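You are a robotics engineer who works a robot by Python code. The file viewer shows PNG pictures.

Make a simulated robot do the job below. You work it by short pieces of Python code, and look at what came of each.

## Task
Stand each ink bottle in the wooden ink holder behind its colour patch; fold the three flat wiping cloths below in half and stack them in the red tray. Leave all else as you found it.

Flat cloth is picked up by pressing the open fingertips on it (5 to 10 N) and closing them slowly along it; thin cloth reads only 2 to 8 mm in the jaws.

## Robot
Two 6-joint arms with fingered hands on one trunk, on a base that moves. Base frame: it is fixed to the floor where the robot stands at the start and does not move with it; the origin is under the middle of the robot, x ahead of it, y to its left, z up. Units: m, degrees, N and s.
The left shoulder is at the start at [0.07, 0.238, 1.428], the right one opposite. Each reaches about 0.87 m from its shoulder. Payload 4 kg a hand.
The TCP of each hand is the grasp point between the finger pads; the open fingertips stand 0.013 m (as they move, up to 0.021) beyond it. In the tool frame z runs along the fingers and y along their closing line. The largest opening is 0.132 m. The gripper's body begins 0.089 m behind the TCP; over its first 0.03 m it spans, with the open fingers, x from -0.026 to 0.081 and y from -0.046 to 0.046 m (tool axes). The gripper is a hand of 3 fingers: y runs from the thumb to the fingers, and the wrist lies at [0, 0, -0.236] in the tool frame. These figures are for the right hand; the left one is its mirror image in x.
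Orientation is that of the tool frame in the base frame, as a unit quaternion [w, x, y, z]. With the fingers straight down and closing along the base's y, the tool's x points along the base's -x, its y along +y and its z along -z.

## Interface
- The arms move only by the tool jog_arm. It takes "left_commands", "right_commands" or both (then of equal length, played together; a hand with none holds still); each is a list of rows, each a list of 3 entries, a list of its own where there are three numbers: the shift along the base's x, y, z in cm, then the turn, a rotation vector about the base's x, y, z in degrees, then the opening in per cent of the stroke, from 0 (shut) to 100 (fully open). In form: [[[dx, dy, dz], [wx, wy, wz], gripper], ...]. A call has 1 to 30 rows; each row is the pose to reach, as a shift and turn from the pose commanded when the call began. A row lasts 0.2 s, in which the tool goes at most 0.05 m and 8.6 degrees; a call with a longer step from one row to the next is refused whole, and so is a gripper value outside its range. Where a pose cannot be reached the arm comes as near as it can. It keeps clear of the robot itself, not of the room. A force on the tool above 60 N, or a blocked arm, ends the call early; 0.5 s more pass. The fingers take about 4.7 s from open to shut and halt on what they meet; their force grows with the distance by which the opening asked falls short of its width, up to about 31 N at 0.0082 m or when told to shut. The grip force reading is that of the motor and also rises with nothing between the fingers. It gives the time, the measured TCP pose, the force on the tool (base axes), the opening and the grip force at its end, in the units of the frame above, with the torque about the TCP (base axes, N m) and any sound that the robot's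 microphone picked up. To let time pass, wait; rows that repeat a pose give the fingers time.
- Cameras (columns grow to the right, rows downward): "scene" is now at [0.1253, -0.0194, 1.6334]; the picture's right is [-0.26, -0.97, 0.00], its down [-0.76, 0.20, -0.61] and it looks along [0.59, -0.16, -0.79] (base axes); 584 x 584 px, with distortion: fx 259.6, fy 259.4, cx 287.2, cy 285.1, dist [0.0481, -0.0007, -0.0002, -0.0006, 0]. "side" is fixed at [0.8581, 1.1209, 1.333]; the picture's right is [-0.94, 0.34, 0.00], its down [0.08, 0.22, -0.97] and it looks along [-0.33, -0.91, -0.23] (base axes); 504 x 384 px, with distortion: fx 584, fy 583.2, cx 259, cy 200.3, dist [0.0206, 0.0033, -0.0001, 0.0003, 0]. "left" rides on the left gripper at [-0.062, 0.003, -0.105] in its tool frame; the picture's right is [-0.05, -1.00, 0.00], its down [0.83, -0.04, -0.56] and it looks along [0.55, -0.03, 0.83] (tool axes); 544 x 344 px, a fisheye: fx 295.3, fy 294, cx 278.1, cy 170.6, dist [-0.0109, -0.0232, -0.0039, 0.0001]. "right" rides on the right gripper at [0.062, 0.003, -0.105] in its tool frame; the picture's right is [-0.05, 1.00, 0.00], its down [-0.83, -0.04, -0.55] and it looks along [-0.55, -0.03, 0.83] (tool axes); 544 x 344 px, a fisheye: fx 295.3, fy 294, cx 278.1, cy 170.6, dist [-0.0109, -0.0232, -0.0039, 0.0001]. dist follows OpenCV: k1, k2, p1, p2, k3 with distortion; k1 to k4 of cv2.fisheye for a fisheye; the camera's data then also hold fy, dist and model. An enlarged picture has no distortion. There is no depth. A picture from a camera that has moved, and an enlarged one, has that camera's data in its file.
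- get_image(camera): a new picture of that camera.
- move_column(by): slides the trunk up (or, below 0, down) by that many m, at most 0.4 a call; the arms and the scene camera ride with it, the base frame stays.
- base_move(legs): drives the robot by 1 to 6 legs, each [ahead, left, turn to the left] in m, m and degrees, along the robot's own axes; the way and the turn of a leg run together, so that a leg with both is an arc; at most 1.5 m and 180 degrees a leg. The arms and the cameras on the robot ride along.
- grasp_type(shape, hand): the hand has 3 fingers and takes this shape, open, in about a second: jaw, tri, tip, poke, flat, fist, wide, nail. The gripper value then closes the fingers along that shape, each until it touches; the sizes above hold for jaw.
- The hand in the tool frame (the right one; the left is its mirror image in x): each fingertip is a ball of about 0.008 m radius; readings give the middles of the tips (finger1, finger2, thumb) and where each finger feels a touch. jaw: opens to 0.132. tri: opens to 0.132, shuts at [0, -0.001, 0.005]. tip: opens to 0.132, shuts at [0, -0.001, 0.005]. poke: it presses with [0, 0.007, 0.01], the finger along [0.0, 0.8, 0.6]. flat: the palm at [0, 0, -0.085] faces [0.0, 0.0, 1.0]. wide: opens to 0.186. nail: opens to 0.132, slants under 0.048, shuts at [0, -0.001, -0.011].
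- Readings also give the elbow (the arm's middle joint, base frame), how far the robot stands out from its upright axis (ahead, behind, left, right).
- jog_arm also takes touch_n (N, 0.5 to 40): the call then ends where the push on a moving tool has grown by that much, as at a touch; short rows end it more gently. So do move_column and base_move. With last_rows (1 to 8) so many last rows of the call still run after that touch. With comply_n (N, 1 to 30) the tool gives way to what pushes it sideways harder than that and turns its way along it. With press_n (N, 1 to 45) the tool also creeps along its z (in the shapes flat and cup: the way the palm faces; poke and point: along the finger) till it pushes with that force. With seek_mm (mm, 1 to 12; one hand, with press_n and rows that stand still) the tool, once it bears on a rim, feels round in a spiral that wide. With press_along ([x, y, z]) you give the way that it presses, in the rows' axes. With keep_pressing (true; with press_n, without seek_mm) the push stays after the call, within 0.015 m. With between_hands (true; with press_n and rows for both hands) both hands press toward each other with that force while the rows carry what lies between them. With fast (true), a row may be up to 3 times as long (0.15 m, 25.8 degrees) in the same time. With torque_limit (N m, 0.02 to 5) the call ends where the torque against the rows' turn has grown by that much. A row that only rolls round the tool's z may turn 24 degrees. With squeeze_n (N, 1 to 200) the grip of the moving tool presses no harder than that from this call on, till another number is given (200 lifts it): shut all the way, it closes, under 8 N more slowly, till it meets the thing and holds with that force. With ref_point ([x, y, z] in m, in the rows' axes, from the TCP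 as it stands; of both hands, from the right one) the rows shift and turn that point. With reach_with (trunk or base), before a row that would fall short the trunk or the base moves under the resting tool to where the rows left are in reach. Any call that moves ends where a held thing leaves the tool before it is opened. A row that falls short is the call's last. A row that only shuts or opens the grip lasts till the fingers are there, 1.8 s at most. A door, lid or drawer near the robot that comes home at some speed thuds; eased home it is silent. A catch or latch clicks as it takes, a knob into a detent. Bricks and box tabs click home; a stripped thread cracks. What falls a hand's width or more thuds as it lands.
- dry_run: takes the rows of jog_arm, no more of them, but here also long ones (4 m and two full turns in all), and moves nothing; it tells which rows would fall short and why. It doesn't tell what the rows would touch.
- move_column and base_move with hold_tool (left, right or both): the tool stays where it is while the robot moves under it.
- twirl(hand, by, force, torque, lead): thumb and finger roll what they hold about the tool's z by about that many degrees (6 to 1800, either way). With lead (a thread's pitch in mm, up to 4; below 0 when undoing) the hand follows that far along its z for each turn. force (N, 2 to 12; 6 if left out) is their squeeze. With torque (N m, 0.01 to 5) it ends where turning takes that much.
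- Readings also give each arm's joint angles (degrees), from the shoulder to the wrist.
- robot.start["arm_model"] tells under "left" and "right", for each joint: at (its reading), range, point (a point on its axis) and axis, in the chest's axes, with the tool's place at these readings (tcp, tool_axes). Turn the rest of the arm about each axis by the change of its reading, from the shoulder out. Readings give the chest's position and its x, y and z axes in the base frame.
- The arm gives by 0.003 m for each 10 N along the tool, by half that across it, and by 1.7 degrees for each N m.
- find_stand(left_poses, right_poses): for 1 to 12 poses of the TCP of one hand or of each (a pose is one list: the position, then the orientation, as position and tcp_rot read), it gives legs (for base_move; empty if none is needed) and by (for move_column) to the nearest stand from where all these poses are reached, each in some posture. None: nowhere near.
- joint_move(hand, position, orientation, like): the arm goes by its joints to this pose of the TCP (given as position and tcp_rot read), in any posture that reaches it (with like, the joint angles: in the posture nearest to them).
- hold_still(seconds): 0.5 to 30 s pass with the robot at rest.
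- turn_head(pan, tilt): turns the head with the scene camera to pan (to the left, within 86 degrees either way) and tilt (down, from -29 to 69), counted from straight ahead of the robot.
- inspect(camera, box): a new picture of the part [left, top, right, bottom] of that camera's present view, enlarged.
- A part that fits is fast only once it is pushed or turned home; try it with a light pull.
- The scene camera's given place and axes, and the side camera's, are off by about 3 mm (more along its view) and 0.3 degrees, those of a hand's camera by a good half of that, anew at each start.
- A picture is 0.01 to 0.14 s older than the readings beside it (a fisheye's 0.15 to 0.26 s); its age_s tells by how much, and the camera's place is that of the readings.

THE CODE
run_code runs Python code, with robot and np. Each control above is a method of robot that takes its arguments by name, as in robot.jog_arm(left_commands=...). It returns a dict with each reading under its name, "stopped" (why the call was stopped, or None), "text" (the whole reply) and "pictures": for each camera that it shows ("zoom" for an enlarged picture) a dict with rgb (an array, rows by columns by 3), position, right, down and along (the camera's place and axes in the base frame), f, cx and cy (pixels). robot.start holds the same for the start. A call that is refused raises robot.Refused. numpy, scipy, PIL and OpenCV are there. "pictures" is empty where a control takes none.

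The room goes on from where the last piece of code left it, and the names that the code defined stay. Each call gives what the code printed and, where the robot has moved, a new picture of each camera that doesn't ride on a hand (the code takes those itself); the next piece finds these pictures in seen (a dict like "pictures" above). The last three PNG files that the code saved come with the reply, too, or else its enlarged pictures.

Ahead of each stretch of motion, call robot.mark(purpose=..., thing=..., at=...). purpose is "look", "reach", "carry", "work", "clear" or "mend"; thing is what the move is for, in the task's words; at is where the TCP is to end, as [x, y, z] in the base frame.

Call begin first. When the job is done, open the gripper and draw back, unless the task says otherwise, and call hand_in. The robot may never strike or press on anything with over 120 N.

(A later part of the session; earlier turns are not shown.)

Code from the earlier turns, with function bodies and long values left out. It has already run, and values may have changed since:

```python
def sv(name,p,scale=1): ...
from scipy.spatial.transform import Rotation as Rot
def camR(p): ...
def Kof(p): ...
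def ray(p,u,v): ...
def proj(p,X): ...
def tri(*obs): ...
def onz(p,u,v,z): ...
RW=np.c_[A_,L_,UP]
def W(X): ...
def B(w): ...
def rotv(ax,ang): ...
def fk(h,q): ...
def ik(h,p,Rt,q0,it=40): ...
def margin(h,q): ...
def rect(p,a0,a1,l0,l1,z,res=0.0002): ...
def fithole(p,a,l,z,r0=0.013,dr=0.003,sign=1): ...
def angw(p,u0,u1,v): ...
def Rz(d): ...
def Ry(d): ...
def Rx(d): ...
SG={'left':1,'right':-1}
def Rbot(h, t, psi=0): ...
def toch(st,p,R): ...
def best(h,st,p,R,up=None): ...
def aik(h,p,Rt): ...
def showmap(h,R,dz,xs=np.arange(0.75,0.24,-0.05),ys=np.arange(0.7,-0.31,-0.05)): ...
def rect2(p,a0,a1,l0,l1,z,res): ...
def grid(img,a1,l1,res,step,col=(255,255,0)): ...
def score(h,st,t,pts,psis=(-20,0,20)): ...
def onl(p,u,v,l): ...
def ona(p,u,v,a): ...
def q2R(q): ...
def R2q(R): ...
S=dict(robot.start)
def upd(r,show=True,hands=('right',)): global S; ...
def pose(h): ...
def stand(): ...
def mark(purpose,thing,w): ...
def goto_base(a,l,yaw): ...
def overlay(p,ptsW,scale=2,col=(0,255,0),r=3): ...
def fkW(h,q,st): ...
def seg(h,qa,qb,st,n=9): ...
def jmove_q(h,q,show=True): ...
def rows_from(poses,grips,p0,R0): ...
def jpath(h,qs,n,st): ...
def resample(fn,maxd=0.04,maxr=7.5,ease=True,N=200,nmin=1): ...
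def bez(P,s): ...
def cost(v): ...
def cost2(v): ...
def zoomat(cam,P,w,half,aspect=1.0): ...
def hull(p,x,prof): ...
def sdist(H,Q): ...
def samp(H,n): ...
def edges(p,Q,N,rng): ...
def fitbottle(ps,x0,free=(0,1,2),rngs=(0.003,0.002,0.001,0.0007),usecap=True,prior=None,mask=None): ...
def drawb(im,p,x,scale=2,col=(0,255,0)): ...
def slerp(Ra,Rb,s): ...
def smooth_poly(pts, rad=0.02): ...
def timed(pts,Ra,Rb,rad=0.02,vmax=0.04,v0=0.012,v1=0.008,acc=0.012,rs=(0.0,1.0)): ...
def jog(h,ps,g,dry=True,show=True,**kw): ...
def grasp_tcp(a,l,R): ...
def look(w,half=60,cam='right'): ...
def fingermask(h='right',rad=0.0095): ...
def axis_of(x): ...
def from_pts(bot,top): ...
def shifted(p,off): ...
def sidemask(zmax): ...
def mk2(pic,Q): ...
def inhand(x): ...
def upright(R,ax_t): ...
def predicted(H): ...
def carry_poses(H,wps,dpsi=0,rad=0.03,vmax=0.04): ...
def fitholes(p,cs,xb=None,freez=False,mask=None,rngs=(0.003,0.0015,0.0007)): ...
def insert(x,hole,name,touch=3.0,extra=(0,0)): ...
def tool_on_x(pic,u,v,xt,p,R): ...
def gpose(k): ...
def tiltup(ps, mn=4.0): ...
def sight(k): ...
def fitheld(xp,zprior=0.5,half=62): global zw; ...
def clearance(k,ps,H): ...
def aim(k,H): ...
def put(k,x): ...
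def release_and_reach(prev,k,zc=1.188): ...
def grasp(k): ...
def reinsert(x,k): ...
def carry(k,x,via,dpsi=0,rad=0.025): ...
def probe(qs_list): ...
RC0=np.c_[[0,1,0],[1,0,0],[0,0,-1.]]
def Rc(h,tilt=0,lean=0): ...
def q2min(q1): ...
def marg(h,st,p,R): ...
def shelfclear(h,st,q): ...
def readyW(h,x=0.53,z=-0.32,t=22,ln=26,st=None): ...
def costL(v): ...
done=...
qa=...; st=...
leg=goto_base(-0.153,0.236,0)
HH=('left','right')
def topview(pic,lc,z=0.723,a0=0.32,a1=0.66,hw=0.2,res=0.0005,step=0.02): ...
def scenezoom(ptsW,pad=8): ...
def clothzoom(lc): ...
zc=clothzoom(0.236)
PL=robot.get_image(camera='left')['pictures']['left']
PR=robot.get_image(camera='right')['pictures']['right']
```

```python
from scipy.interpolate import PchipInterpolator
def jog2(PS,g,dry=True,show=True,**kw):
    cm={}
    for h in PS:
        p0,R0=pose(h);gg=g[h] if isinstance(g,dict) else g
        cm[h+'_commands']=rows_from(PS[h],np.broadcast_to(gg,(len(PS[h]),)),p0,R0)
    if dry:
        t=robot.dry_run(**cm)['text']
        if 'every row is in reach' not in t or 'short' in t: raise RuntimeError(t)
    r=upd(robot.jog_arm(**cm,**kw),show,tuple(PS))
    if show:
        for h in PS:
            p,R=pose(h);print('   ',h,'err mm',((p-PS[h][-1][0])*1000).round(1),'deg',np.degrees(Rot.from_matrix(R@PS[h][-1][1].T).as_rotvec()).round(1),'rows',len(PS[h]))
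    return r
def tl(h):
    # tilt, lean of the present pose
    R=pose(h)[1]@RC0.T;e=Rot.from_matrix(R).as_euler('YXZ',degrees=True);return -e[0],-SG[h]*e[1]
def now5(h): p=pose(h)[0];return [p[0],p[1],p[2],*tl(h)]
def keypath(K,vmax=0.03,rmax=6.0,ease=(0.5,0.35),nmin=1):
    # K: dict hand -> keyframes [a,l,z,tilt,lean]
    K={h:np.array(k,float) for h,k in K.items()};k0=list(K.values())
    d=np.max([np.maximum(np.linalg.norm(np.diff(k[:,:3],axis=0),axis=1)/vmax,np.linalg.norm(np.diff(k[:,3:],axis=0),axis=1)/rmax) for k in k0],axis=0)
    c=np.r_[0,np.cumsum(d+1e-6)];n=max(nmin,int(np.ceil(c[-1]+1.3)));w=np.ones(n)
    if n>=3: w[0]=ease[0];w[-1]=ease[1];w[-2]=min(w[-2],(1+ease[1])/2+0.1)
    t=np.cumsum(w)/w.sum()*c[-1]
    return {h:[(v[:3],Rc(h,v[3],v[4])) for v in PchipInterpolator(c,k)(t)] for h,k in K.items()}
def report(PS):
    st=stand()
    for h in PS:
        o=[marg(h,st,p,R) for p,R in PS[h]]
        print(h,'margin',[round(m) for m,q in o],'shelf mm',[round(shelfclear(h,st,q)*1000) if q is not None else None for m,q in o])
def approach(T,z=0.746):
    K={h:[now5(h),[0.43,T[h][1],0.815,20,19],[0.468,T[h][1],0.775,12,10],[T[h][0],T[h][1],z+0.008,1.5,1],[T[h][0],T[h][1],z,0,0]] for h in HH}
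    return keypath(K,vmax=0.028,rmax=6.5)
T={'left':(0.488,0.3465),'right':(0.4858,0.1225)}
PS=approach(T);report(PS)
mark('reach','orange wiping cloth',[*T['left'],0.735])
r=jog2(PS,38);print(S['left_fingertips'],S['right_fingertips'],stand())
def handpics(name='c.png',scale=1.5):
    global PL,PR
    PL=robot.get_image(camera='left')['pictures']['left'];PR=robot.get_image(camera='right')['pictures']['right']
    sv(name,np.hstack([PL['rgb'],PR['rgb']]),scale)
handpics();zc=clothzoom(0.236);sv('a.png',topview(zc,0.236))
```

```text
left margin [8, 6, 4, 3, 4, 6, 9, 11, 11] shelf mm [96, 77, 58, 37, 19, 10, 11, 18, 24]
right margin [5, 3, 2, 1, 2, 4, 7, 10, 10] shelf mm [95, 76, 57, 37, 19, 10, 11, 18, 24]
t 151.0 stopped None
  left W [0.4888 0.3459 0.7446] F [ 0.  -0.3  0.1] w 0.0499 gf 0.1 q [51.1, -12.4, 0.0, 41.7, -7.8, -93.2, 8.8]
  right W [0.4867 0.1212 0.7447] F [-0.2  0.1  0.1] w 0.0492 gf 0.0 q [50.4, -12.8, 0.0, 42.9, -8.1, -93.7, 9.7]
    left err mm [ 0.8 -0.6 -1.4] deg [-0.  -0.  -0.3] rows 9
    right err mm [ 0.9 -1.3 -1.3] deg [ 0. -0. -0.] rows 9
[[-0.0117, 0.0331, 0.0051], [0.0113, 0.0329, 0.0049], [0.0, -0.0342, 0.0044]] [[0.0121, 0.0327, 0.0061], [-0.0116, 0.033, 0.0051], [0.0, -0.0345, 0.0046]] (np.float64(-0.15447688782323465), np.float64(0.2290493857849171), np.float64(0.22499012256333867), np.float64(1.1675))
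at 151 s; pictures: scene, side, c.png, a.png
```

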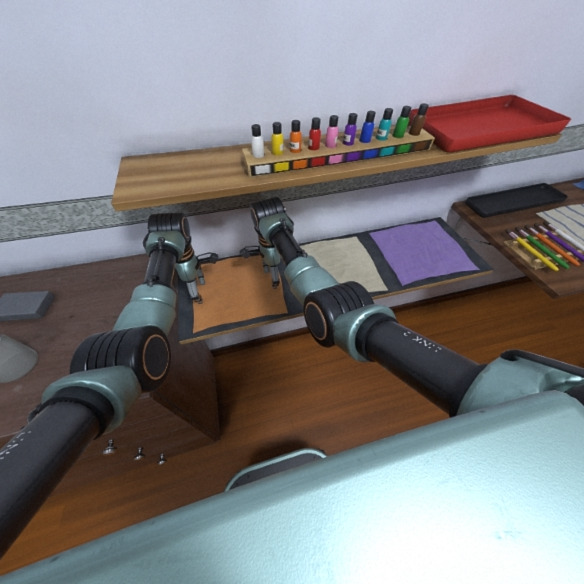

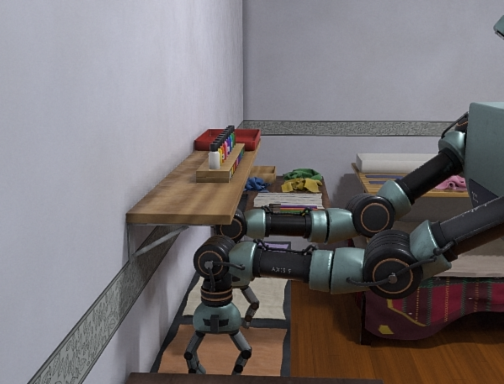

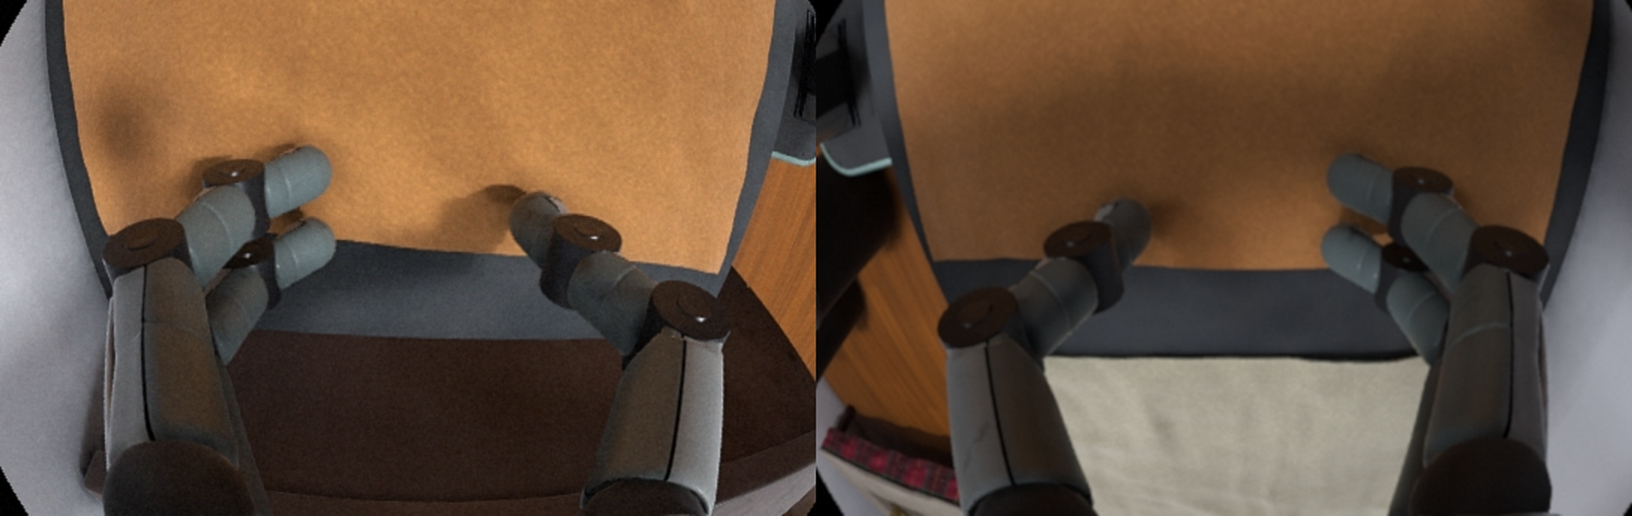

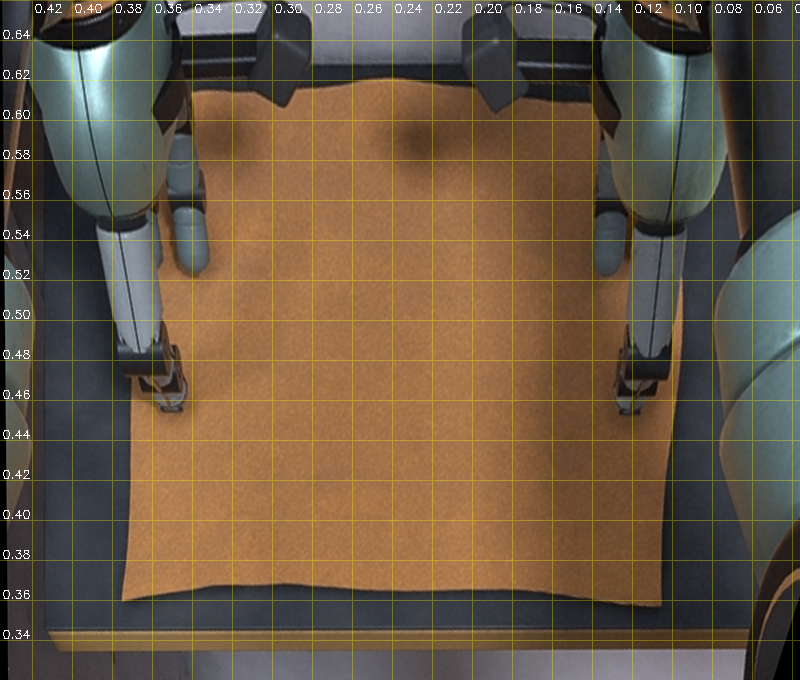

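```python
mark('work','orange wiping cloth',[*T['left'],0.733])
hold=lambda n:{h:[pose(h)]*n for h in HH}
r=jog2(hold(6),38,dry=False,press_n=7,keep_pressing=True,squeeze_n=200)
print([l for l in r['text'].split('\n') if any(w in l for w in ('touch','tips','press','sound','mean'))])
handpics()
```

```text
t 152.5 stopped None
  left W [0.4892 0.3464 0.7351] F [-0.3 -0.3  7.4] w 0.0499 gf 0.1 q [51.6, -12.1, 0.0, 38.9, -7.6, -90.6, 9.0]
  right W [0.487  0.1212 0.7356] F [-0.3  0.2  6.4] w 0.0499 gf 0.0 q [50.7, -12.7, 0.0, 40.5, -8.0, -91.3, 9.8]
    left err mm [ 0.4  0.5 -9.5] deg [ 0.  -0.4  0. ] rows 6
    right err mm [ 0.3  0.  -9.1] deg [ 0.2 -0.4 -0. ] rows 6
['left_mean force: [-0.04, -0.26, 2.37]', 'left_still pressing with: 7', 'left_fingertips: [[-0.0117, 0.0331, 0.0051], [0.012, 0.0326, 0.0052], [0.0, -0.0342, 0.0044]]', 'right_mean force: [-0.06, 0.33, 2.57]', 'right_still pressing with: 7', 'right_fingertips: [[0.0123, 0.0337, 0.005], [-0.0117, 0.0317, 0.0051], [0.0, -0.0345, 0.0046]]']
at 153 s; pictures: scene, side, c.png
```

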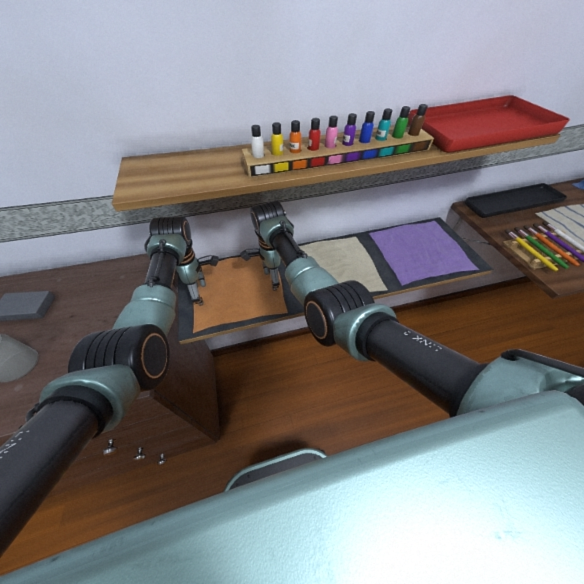

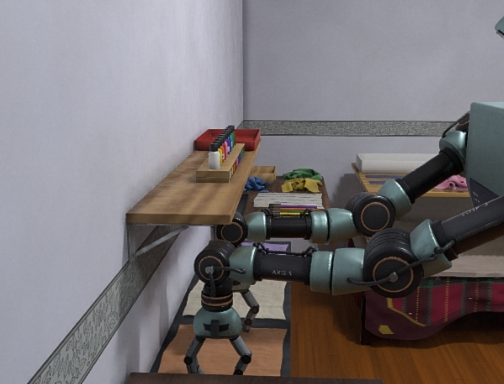

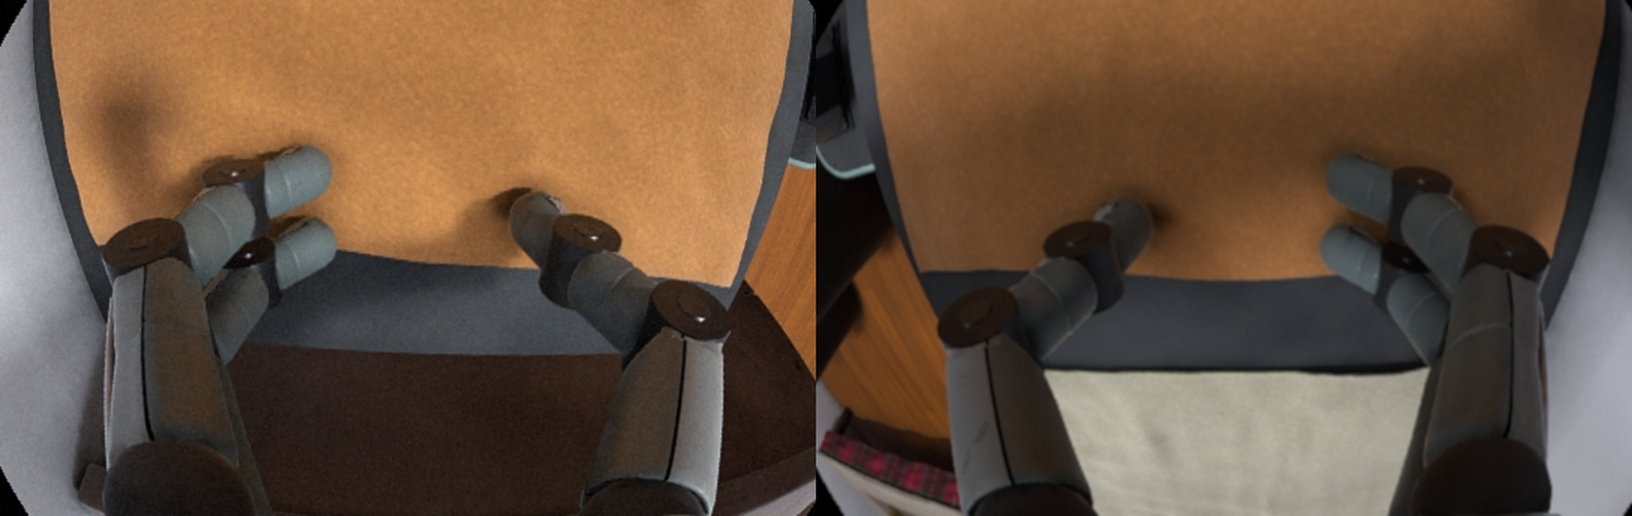

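```python
gs=np.r_[np.linspace(38,0,12)[1:],0,0]
r=jog2(hold(len(gs)),gs,dry=False,press_n=7)
print([l for l in r['text'].split('\n') if any(w in l for w in ('touch','tips','press','sound','mean'))])
handpics();zc=clothzoom(0.236);sv('a.png',topview(zc,0.236))
```

```text
t 153.7 stopped stopped in row 2 (left hand): the held thing left the tool; the commanded pose is now the measured one
  left W [0.4902 0.3466 0.7355] F [-1.8 -0.6  3.7] w 0.0396 gf 0.1 q [51.6, -12.1, 0.0, 39.0, -7.6, -90.6, 8.9]
  right W [0.4886 0.1207 0.7359] F [-2.3  0.2  3.5] w 0.0391 gf 0.0 q [51.0, -12.6, 0.0, 40.1, -8.0, -91.1, 9.8]
    left err mm [1.  0.2 0.4] deg [-0.1 -0.1 -0. ] rows 13
    right err mm [ 1.5 -0.5  0.3] deg [-0.2 -0.1  0.2] rows 13
['left_mean force: [2.72, -1.97, 4.84]', 'left_fingertips: [[-0.0113, 0.0288, 0.0042], [0.0129, 0.0274, 0.0056], [0.0007, -0.0291, 0.0047]]', 'right_mean force: [2.76, -0.34, 5.25]', 'right_fingertips: [[0.0116, 0.0284, 0.0051], [-0.0118, 0.0261, 0.0048], [0.0006, -0.0288, 0.0033]]']
at 154 s; pictures: scene, side, c.png, a.png
```

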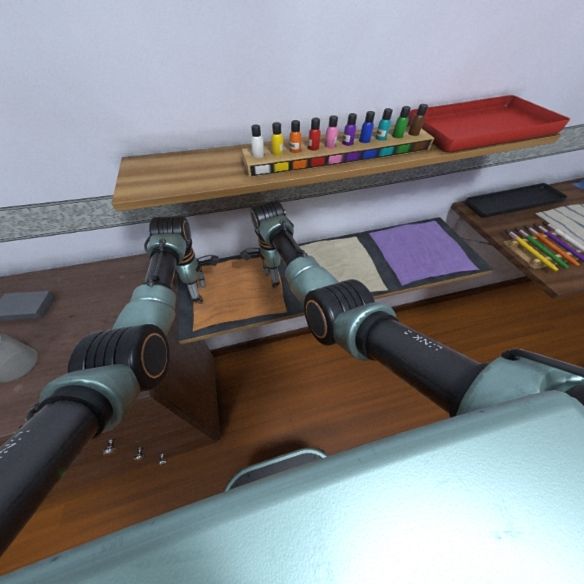

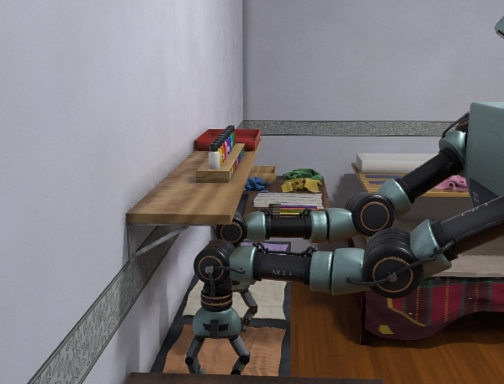

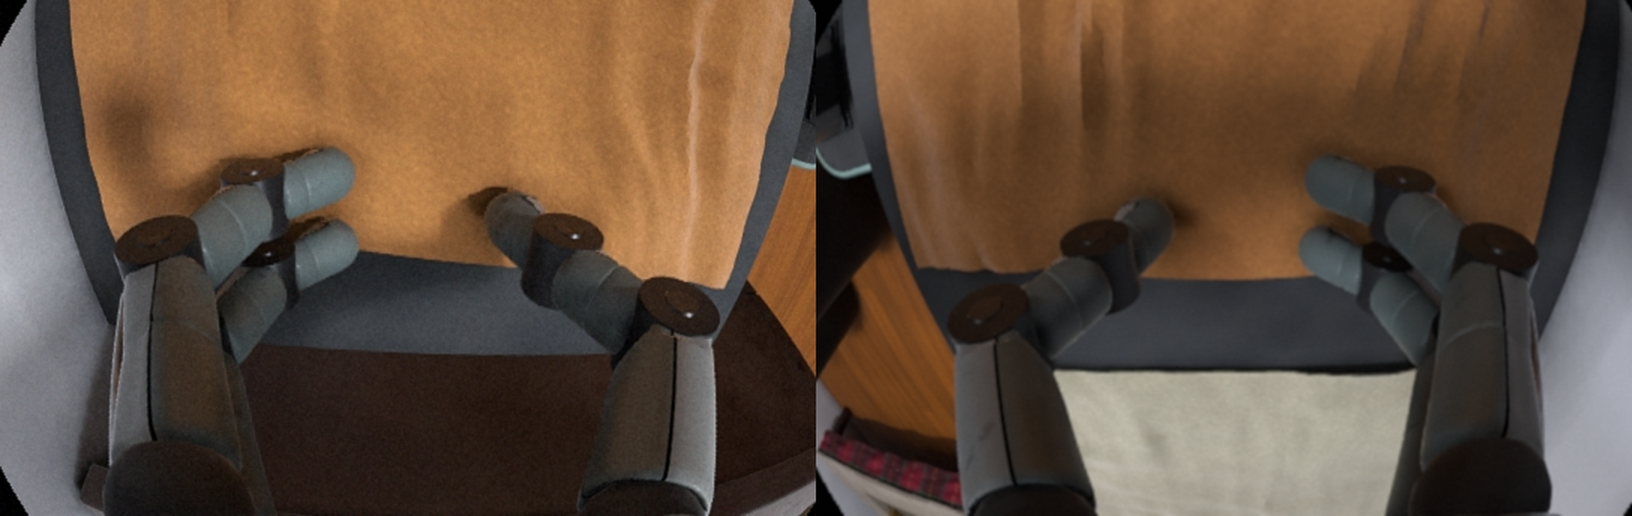

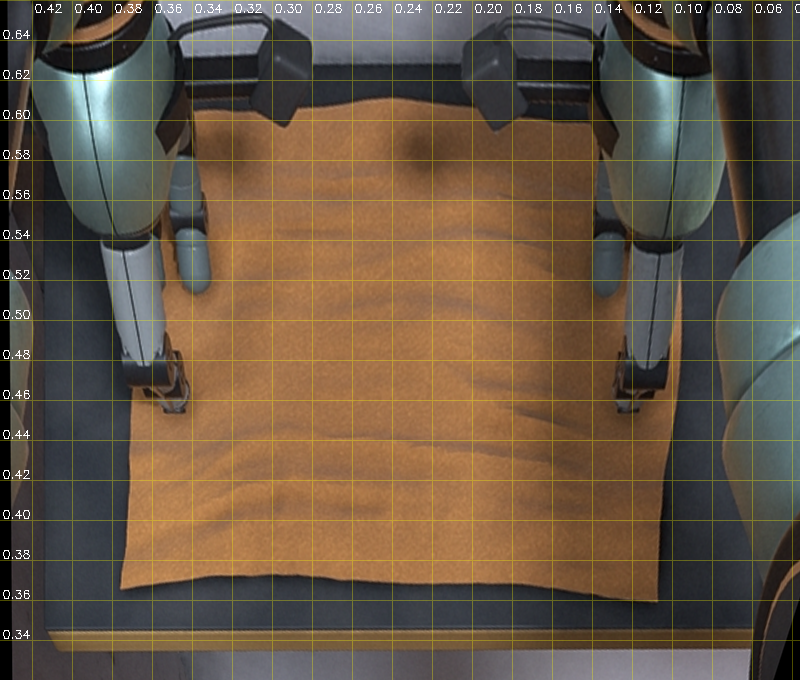

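```python
r=jog2(hold(3),[30,0,0],dry=False,press_n=7)
print([l for l in r['text'].split('\n') if any(w in l for w in ('touch','tips','press','sound','mean'))])
handpics();zc=clothzoom(0.236);sv('a.png',topview(zc,0.236))
```

```text
t 156.3 stopped stopped in row 2 (right hand): the held thing left the tool; the commanded pose is now the measured one
  left W [0.4922 0.3464 0.7356] F [ 0.1 -0.2  0.2] w 0.0077 gf 31.3 q [52.1, -12.1, 0.0, 38.1, -7.5, -90.2, 9.1]
  right W [0.4899 0.1205 0.7344] F [-0.1 -0.2  5. ] w 0.0029 gf 0.0 q [51.2, -12.5, 0.0, 39.4, -7.9, -90.7, 9.8]
    left err mm [ 1.9 -0.2  0.1] deg [-0.  -0.   0.2] rows 3
    right err mm [ 1.3 -0.2 -1.5] deg [ 0.   0.  -0.2] rows 3
['left_mean force: [0.05, -0.47, 6.42]', 'left_fingertips: [[-0.0123, -0.0046, 0.0004], [0.0127, 0.0055, 0.0], [-0.0003, -0.0036, -0.0017]]', 'right_mean force: [0.51, 0.03, 5.87]', 'right_fingertips: [[0.0121, -0.0001, 0.0037], [-0.0125, 0.0062, 0.0042], [-0.0001, -0.0112, 0.002]]']
at 156 s; pictures: scene, side, c.png, a.png
```

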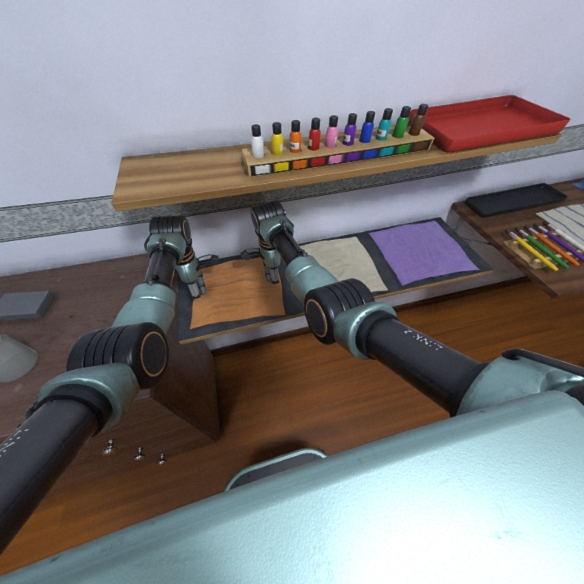

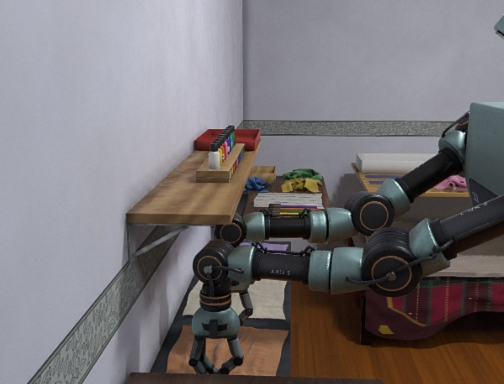

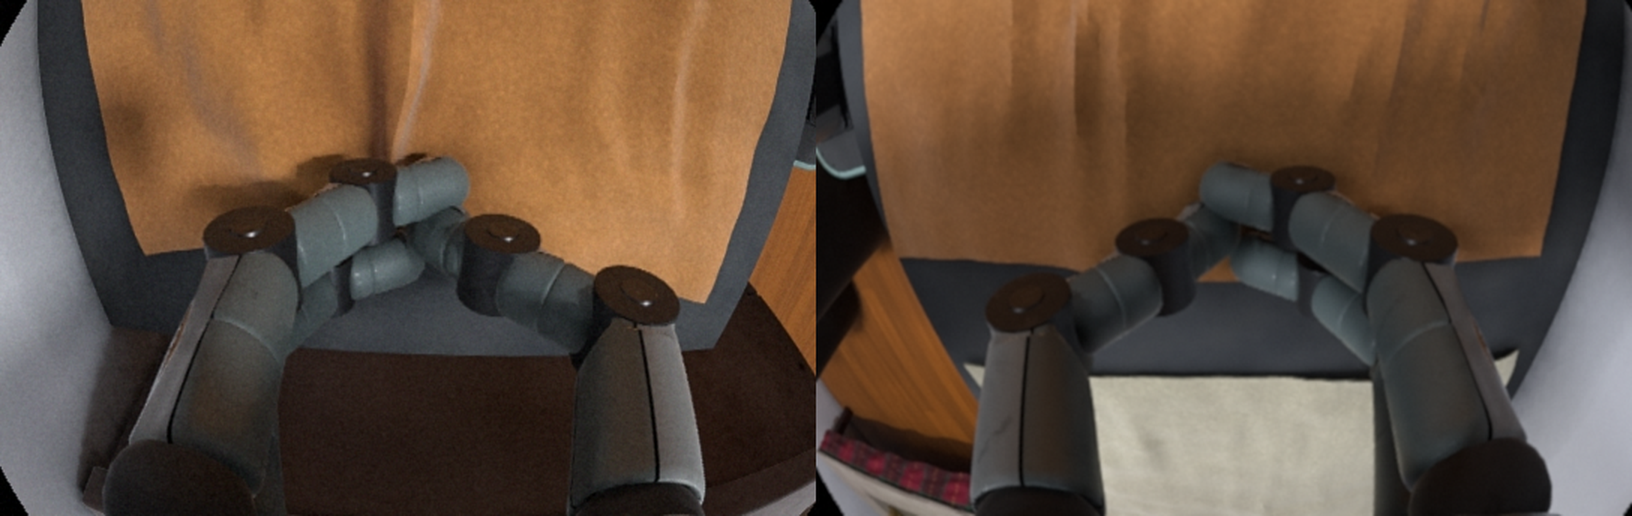

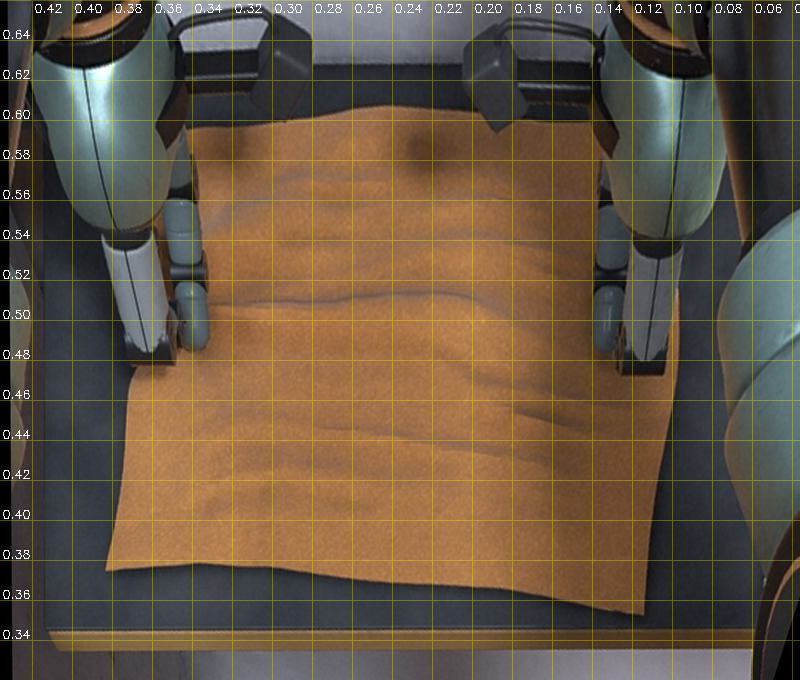

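```python
zl=robot.inspect(camera='left',box=[190,70,390,230])['pictures']['zoom'];zr=robot.inspect(camera='right',box=[170,70,370,230])['pictures']['zoom']
sv('a.png',np.hstack([zl['rgb'],zr['rgb']]),1.5)
zs_=robot.inspect(camera='side',box=[155,295,295,384])['pictures']['zoom'];sv('b.png',zs_,2)
sv('c.png',robot.inspect(camera='scene',box=[170,235,310,345])['pictures']['zoom'],2)
print(r['text'])
```

```text
t: 156.3
left_position: [0.5884, 0.1266, 0.7356]
left_tcp_rot: [0.004, 0.834, 0.551, 0.002]
left_wrist_force: [0.0, -0.2, 0.2]
left_mean force: [0.05, -0.47, 6.42]
left_moment: [0.01, 0.0, 0.0]
left_width: 0.0077
left_grasp_force: 31.3
left_shape: jaw
left_fingertips: [[-0.0123, -0.0046, 0.0004], [0.0127, 0.0055, 0.0], [-0.0003, -0.0036, -0.0017]]
left_joint angles: [52.1, -12.1, 0.0, 38.1, -7.5, -90.2, 9.1]
left_elbow: [0.319, 0.3, 0.999]
right_position: [0.498, -0.0805, 0.7344]
right_tcp_rot: [0.004, 0.834, 0.552, 0.002]
right_wrist_force: [-0.2, -0.1, 5.0]
right_mean force: [0.51, 0.03, 5.87]
right_moment: [-0.02, 0.07, -0.01]
right_width: 0.0029
right_grasp_force: 0.0
right_shape: jaw
right_fingertips: [[0.0121, -0.0001, 0.0037], [-0.0125, 0.0062, 0.0042], [-0.0001, -0.0112, 0.002]]
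right_joint angles: [51.2, -12.5, 0.0, 39.4, -7.9, -90.7, 9.8]
right_elbow: [0.185, -0.011, 0.995]
left joints allow a turn about the tool's z of: [180.0, -160.0]
right joints allow a turn about the tool's z of: [160.0, -180.0]
trunk travel left (down, up): [-0.613, 0.327]
robot x, y, heading: [-0.0522, 0.2719, -22.9]
stands out: [0.7, 0.26, 0.3, 0.3]
chest position: [-0.0537, 0.2717, 1.1676]
chest axes: [[0.922, -0.3872, -0.0027], [0.3872, 0.922, -0.0001], [0.0025, -0.001, 1.0]]
head pan, tilt: [-14.9, 52.0]
stopped in row 2 (right hand): the held thing left the tool; the commanded pose is now the measured one
at 156 s; pictures: a.png, b.png, c.png
```

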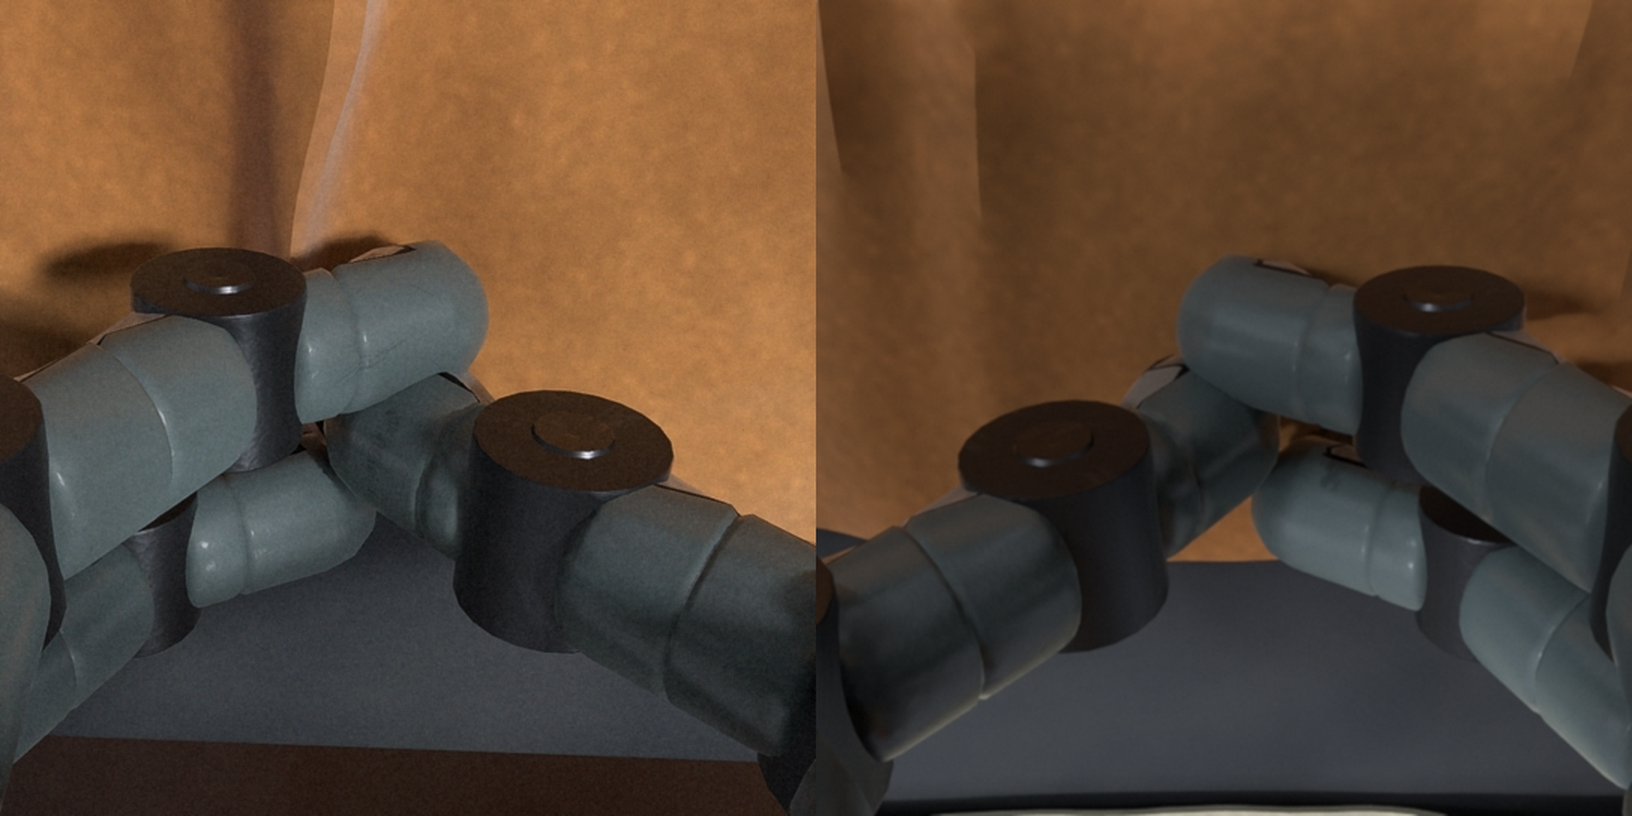

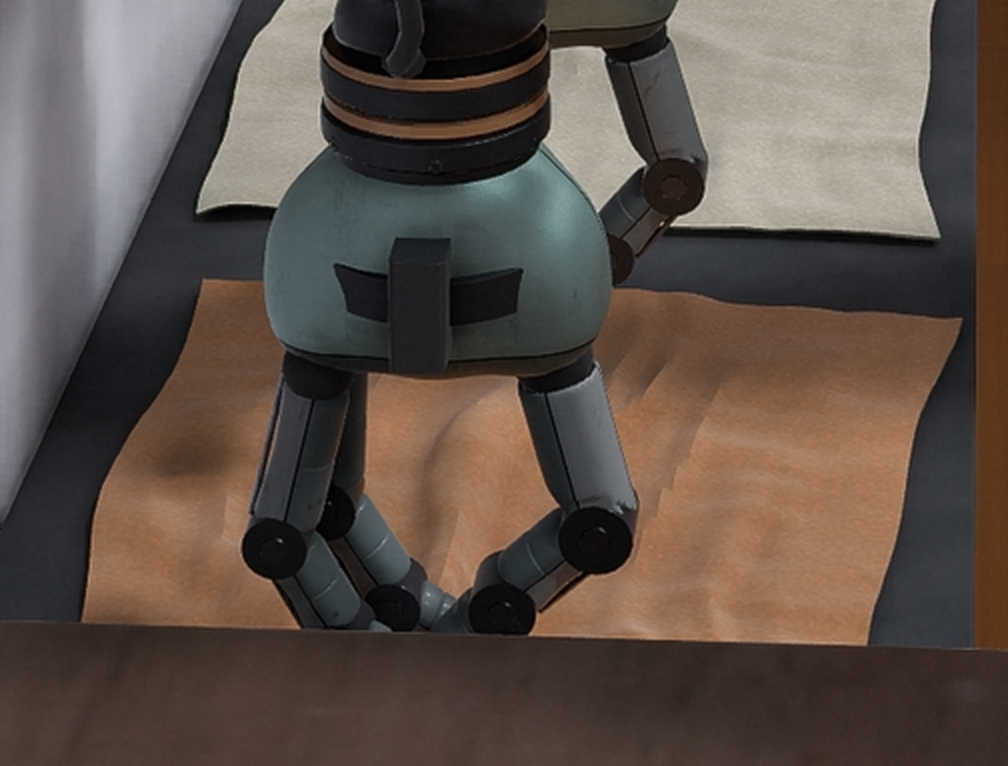

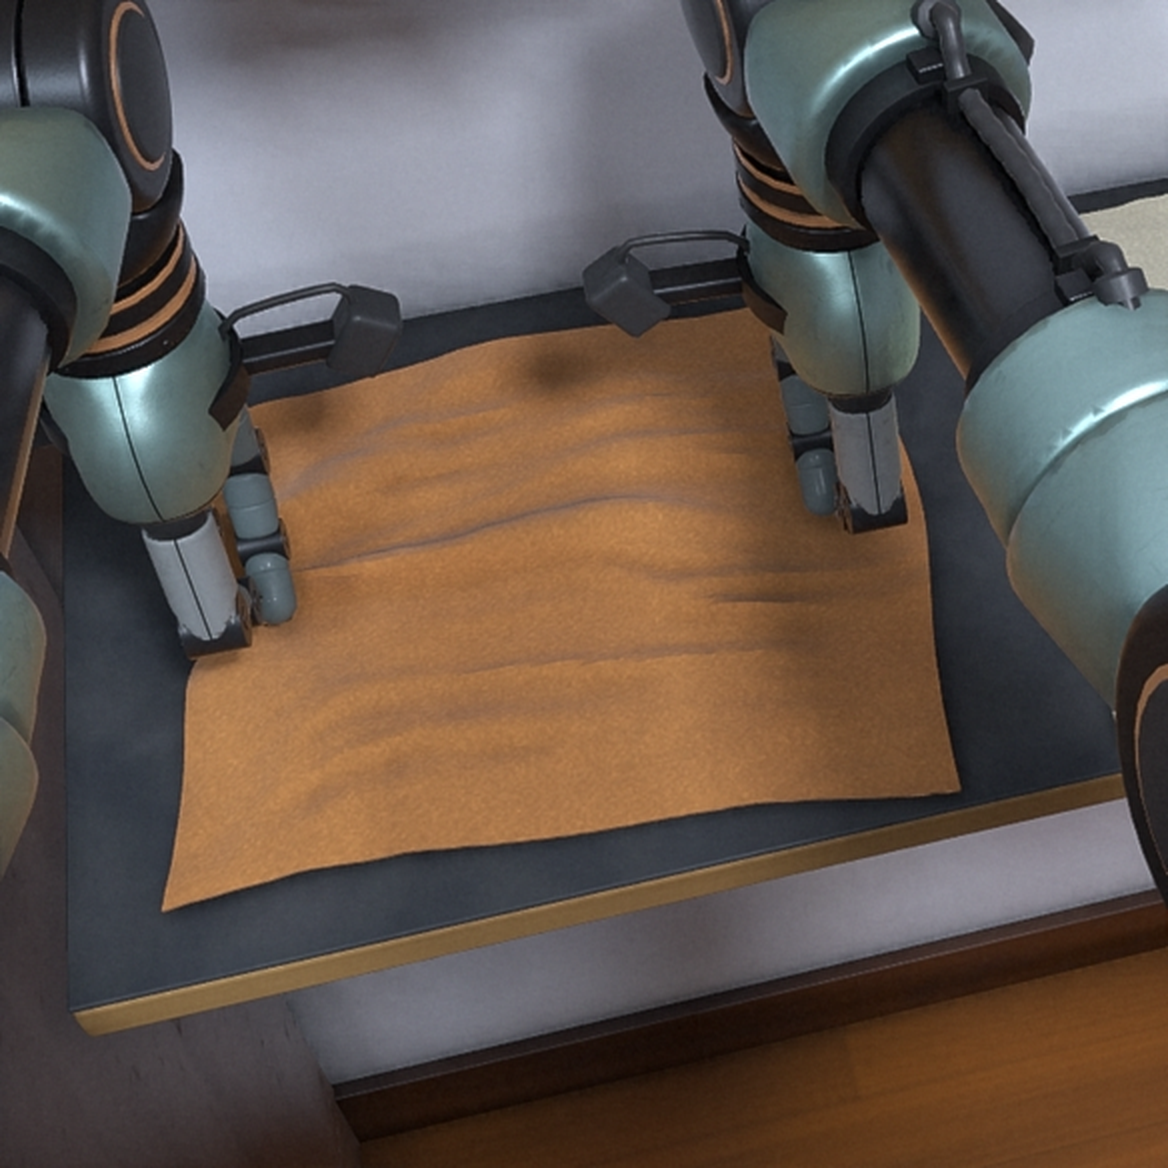

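```python
def rel(dzs,da=0):
    return {h:[(pose(h)[0]+[da*dz/dzs[-1] if dzs[-1] else 0,0,dz],pose(h)[1]) for dz in dzs] for h in HH}
def info(r): print([l for l in r['text'].split('\n') if any(w in l for w in ('touch','tips','press','sound','mean'))])
r=jog2(rel([0,0.003,0.008,0.013,0.015]),0,dry=False);info(r)
def closeups():
    zl=robot.inspect(camera='left',box=[130,20,450,280])['pictures']['zoom'];zr=robot.inspect(camera='right',box=[110,20,430,280])['pictures']['zoom']
    sv('a.png',np.hstack([zl['rgb'],zr['rgb']]),1.5)
closeups()
sv('c.png',robot.inspect(camera='scene',box=[170,235,310,345])['pictures']['zoom'],2)
```

```text
t 157.9 stopped None
  left W [0.4927 0.3468 0.75  ] F [ 0.1 -0.6  0.3] w 0.0 gf 31.3 q [51.7, -12.2, 0.0, 41.6, -7.7, -93.3, 8.8]
  right W [0.4897 0.1202 0.7466] F [0.2 0.2 0.2] w 0.0 gf 17.4 q [50.8, -12.7, 0.0, 42.5, -8.1, -93.4, 9.5]
    left err mm [ 0.5  0.3 -0.6] deg [0.1 0.1 0. ] rows 5
    right err mm [-0.2 -0.3 -2.8] deg [0.  0.3 0.2] rows 5
['left_fingertips: [[-0.0124, -0.0056, 0.0018], [0.012, -0.0003, 0.0001], [0.0006, -0.0009, -0.001]]', 'right_fingertips: [[0.0113, -0.0037, 0.0024], [-0.0114, -0.0029, 0.0028], [0.0001, -0.0017, 0.0007]]']
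at 158 s; pictures: scene, side, a.png, c.png
```

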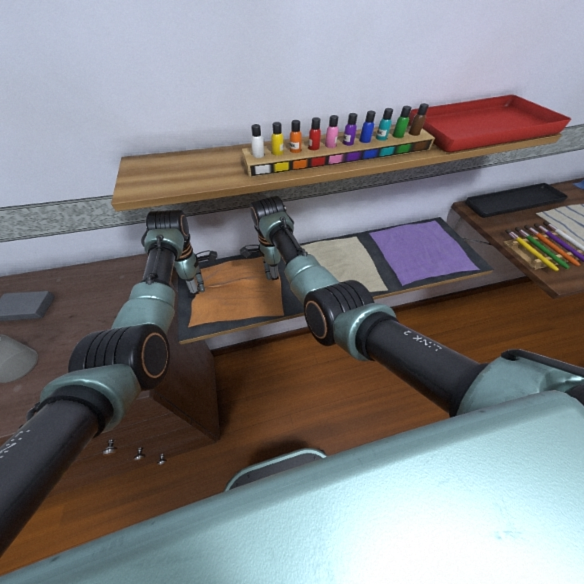

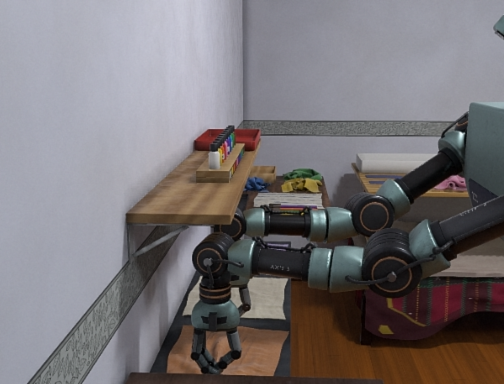

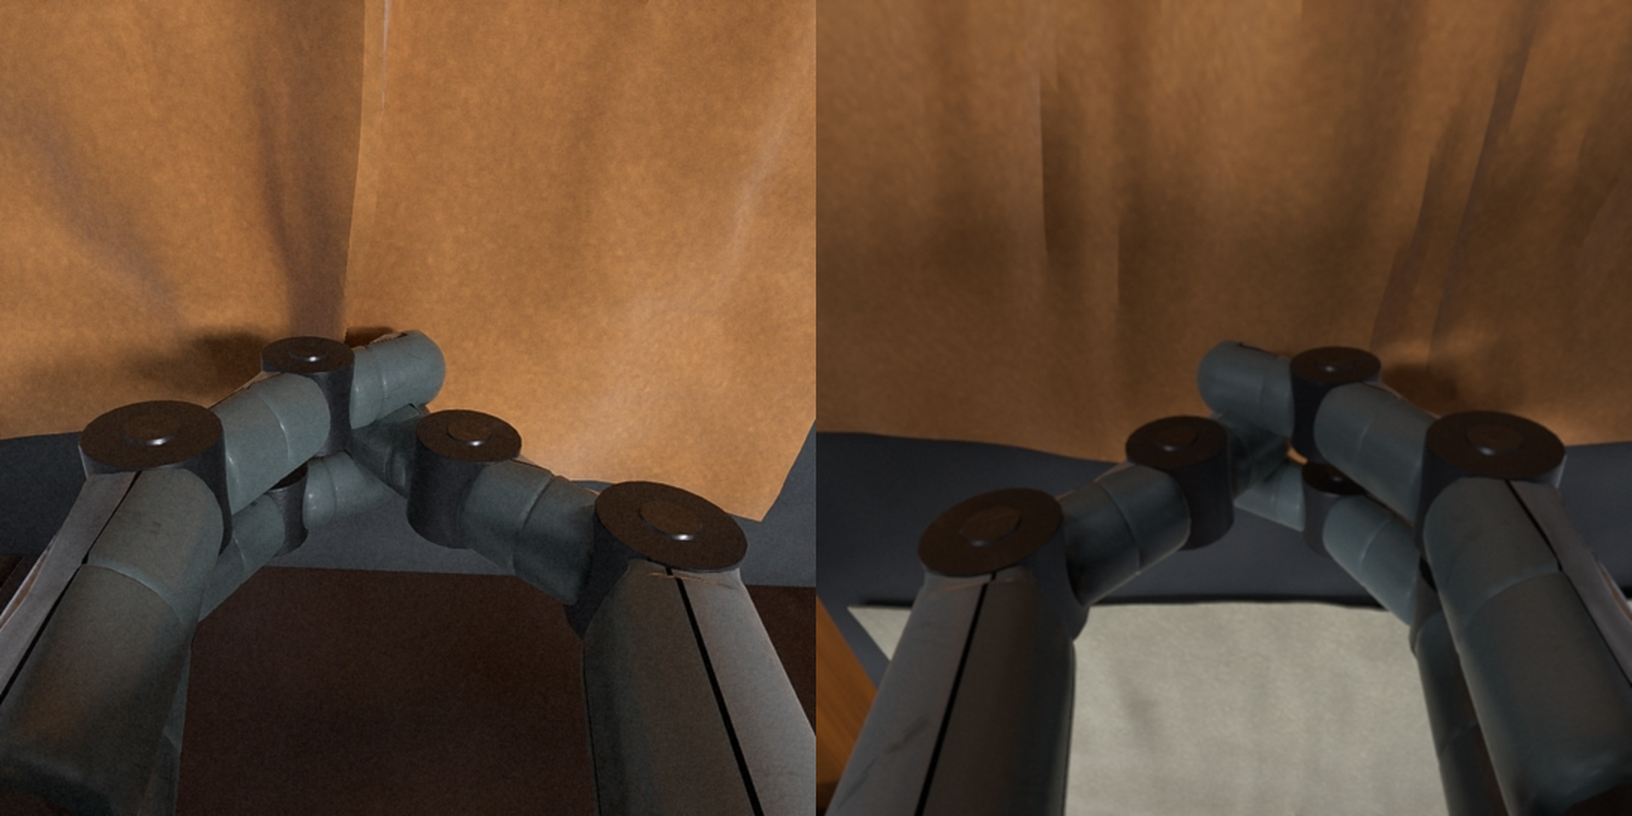

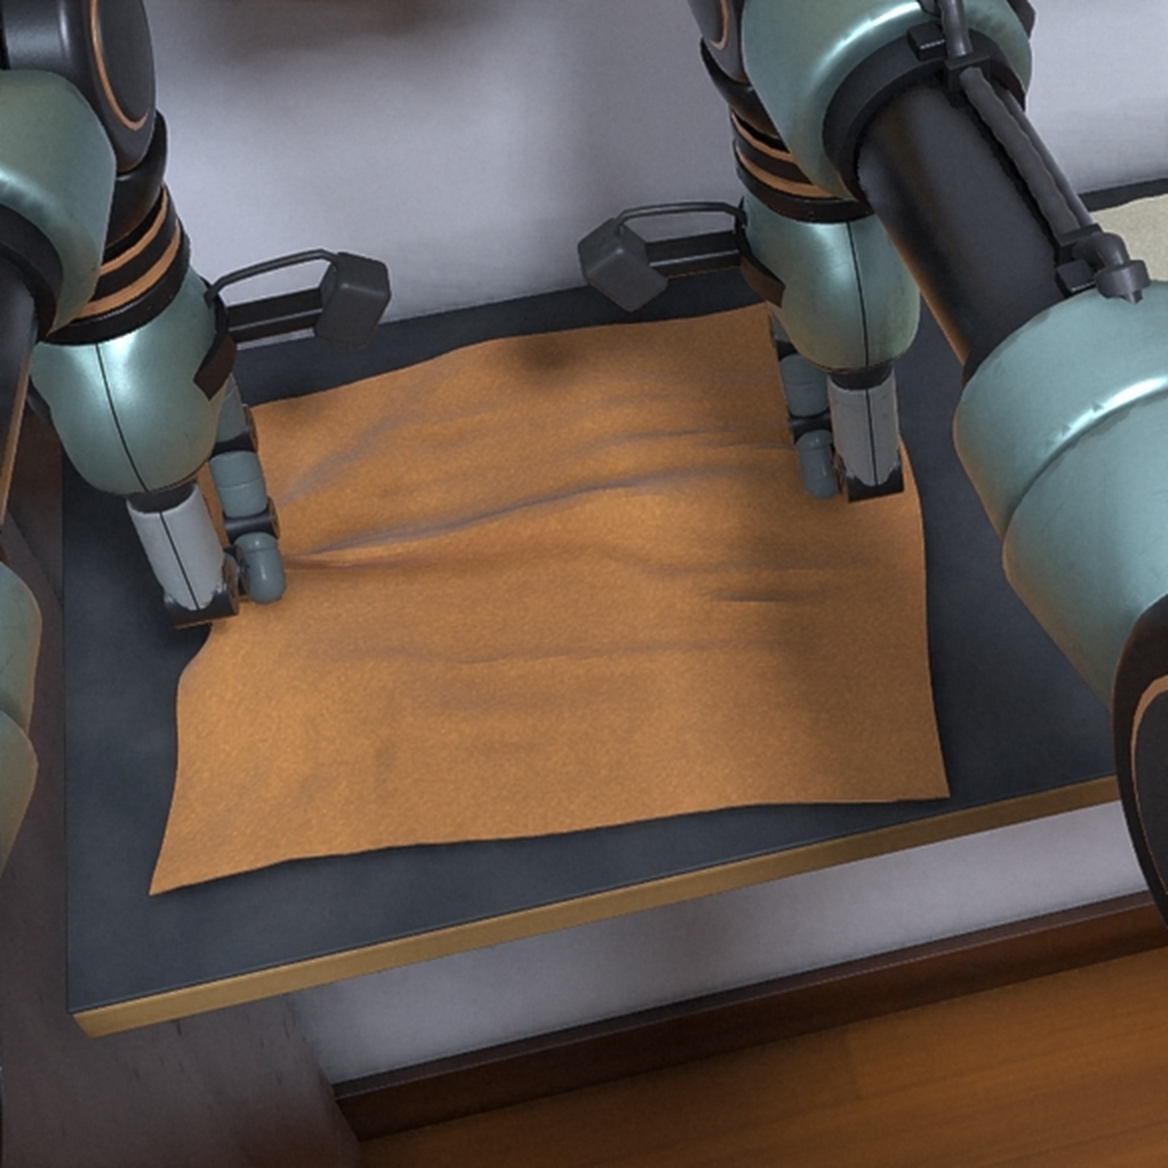

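```python
a=robot.inspect(camera='scene',box=[178,265,228,315])['pictures']['zoom'];b=robot.inspect(camera='scene',box=[245,250,295,300])['pictures']['zoom']
sv('a.png',np.hstack([a['rgb'],b['rgb']]),1.4)
sv('b.png',robot.inspect(camera='side',box=[165,320,255,384])['pictures']['zoom'],2)
handpics();zc=clothzoom(0.236)
```

```text
at 158 s; pictures: a.png, b.png, c.png
```

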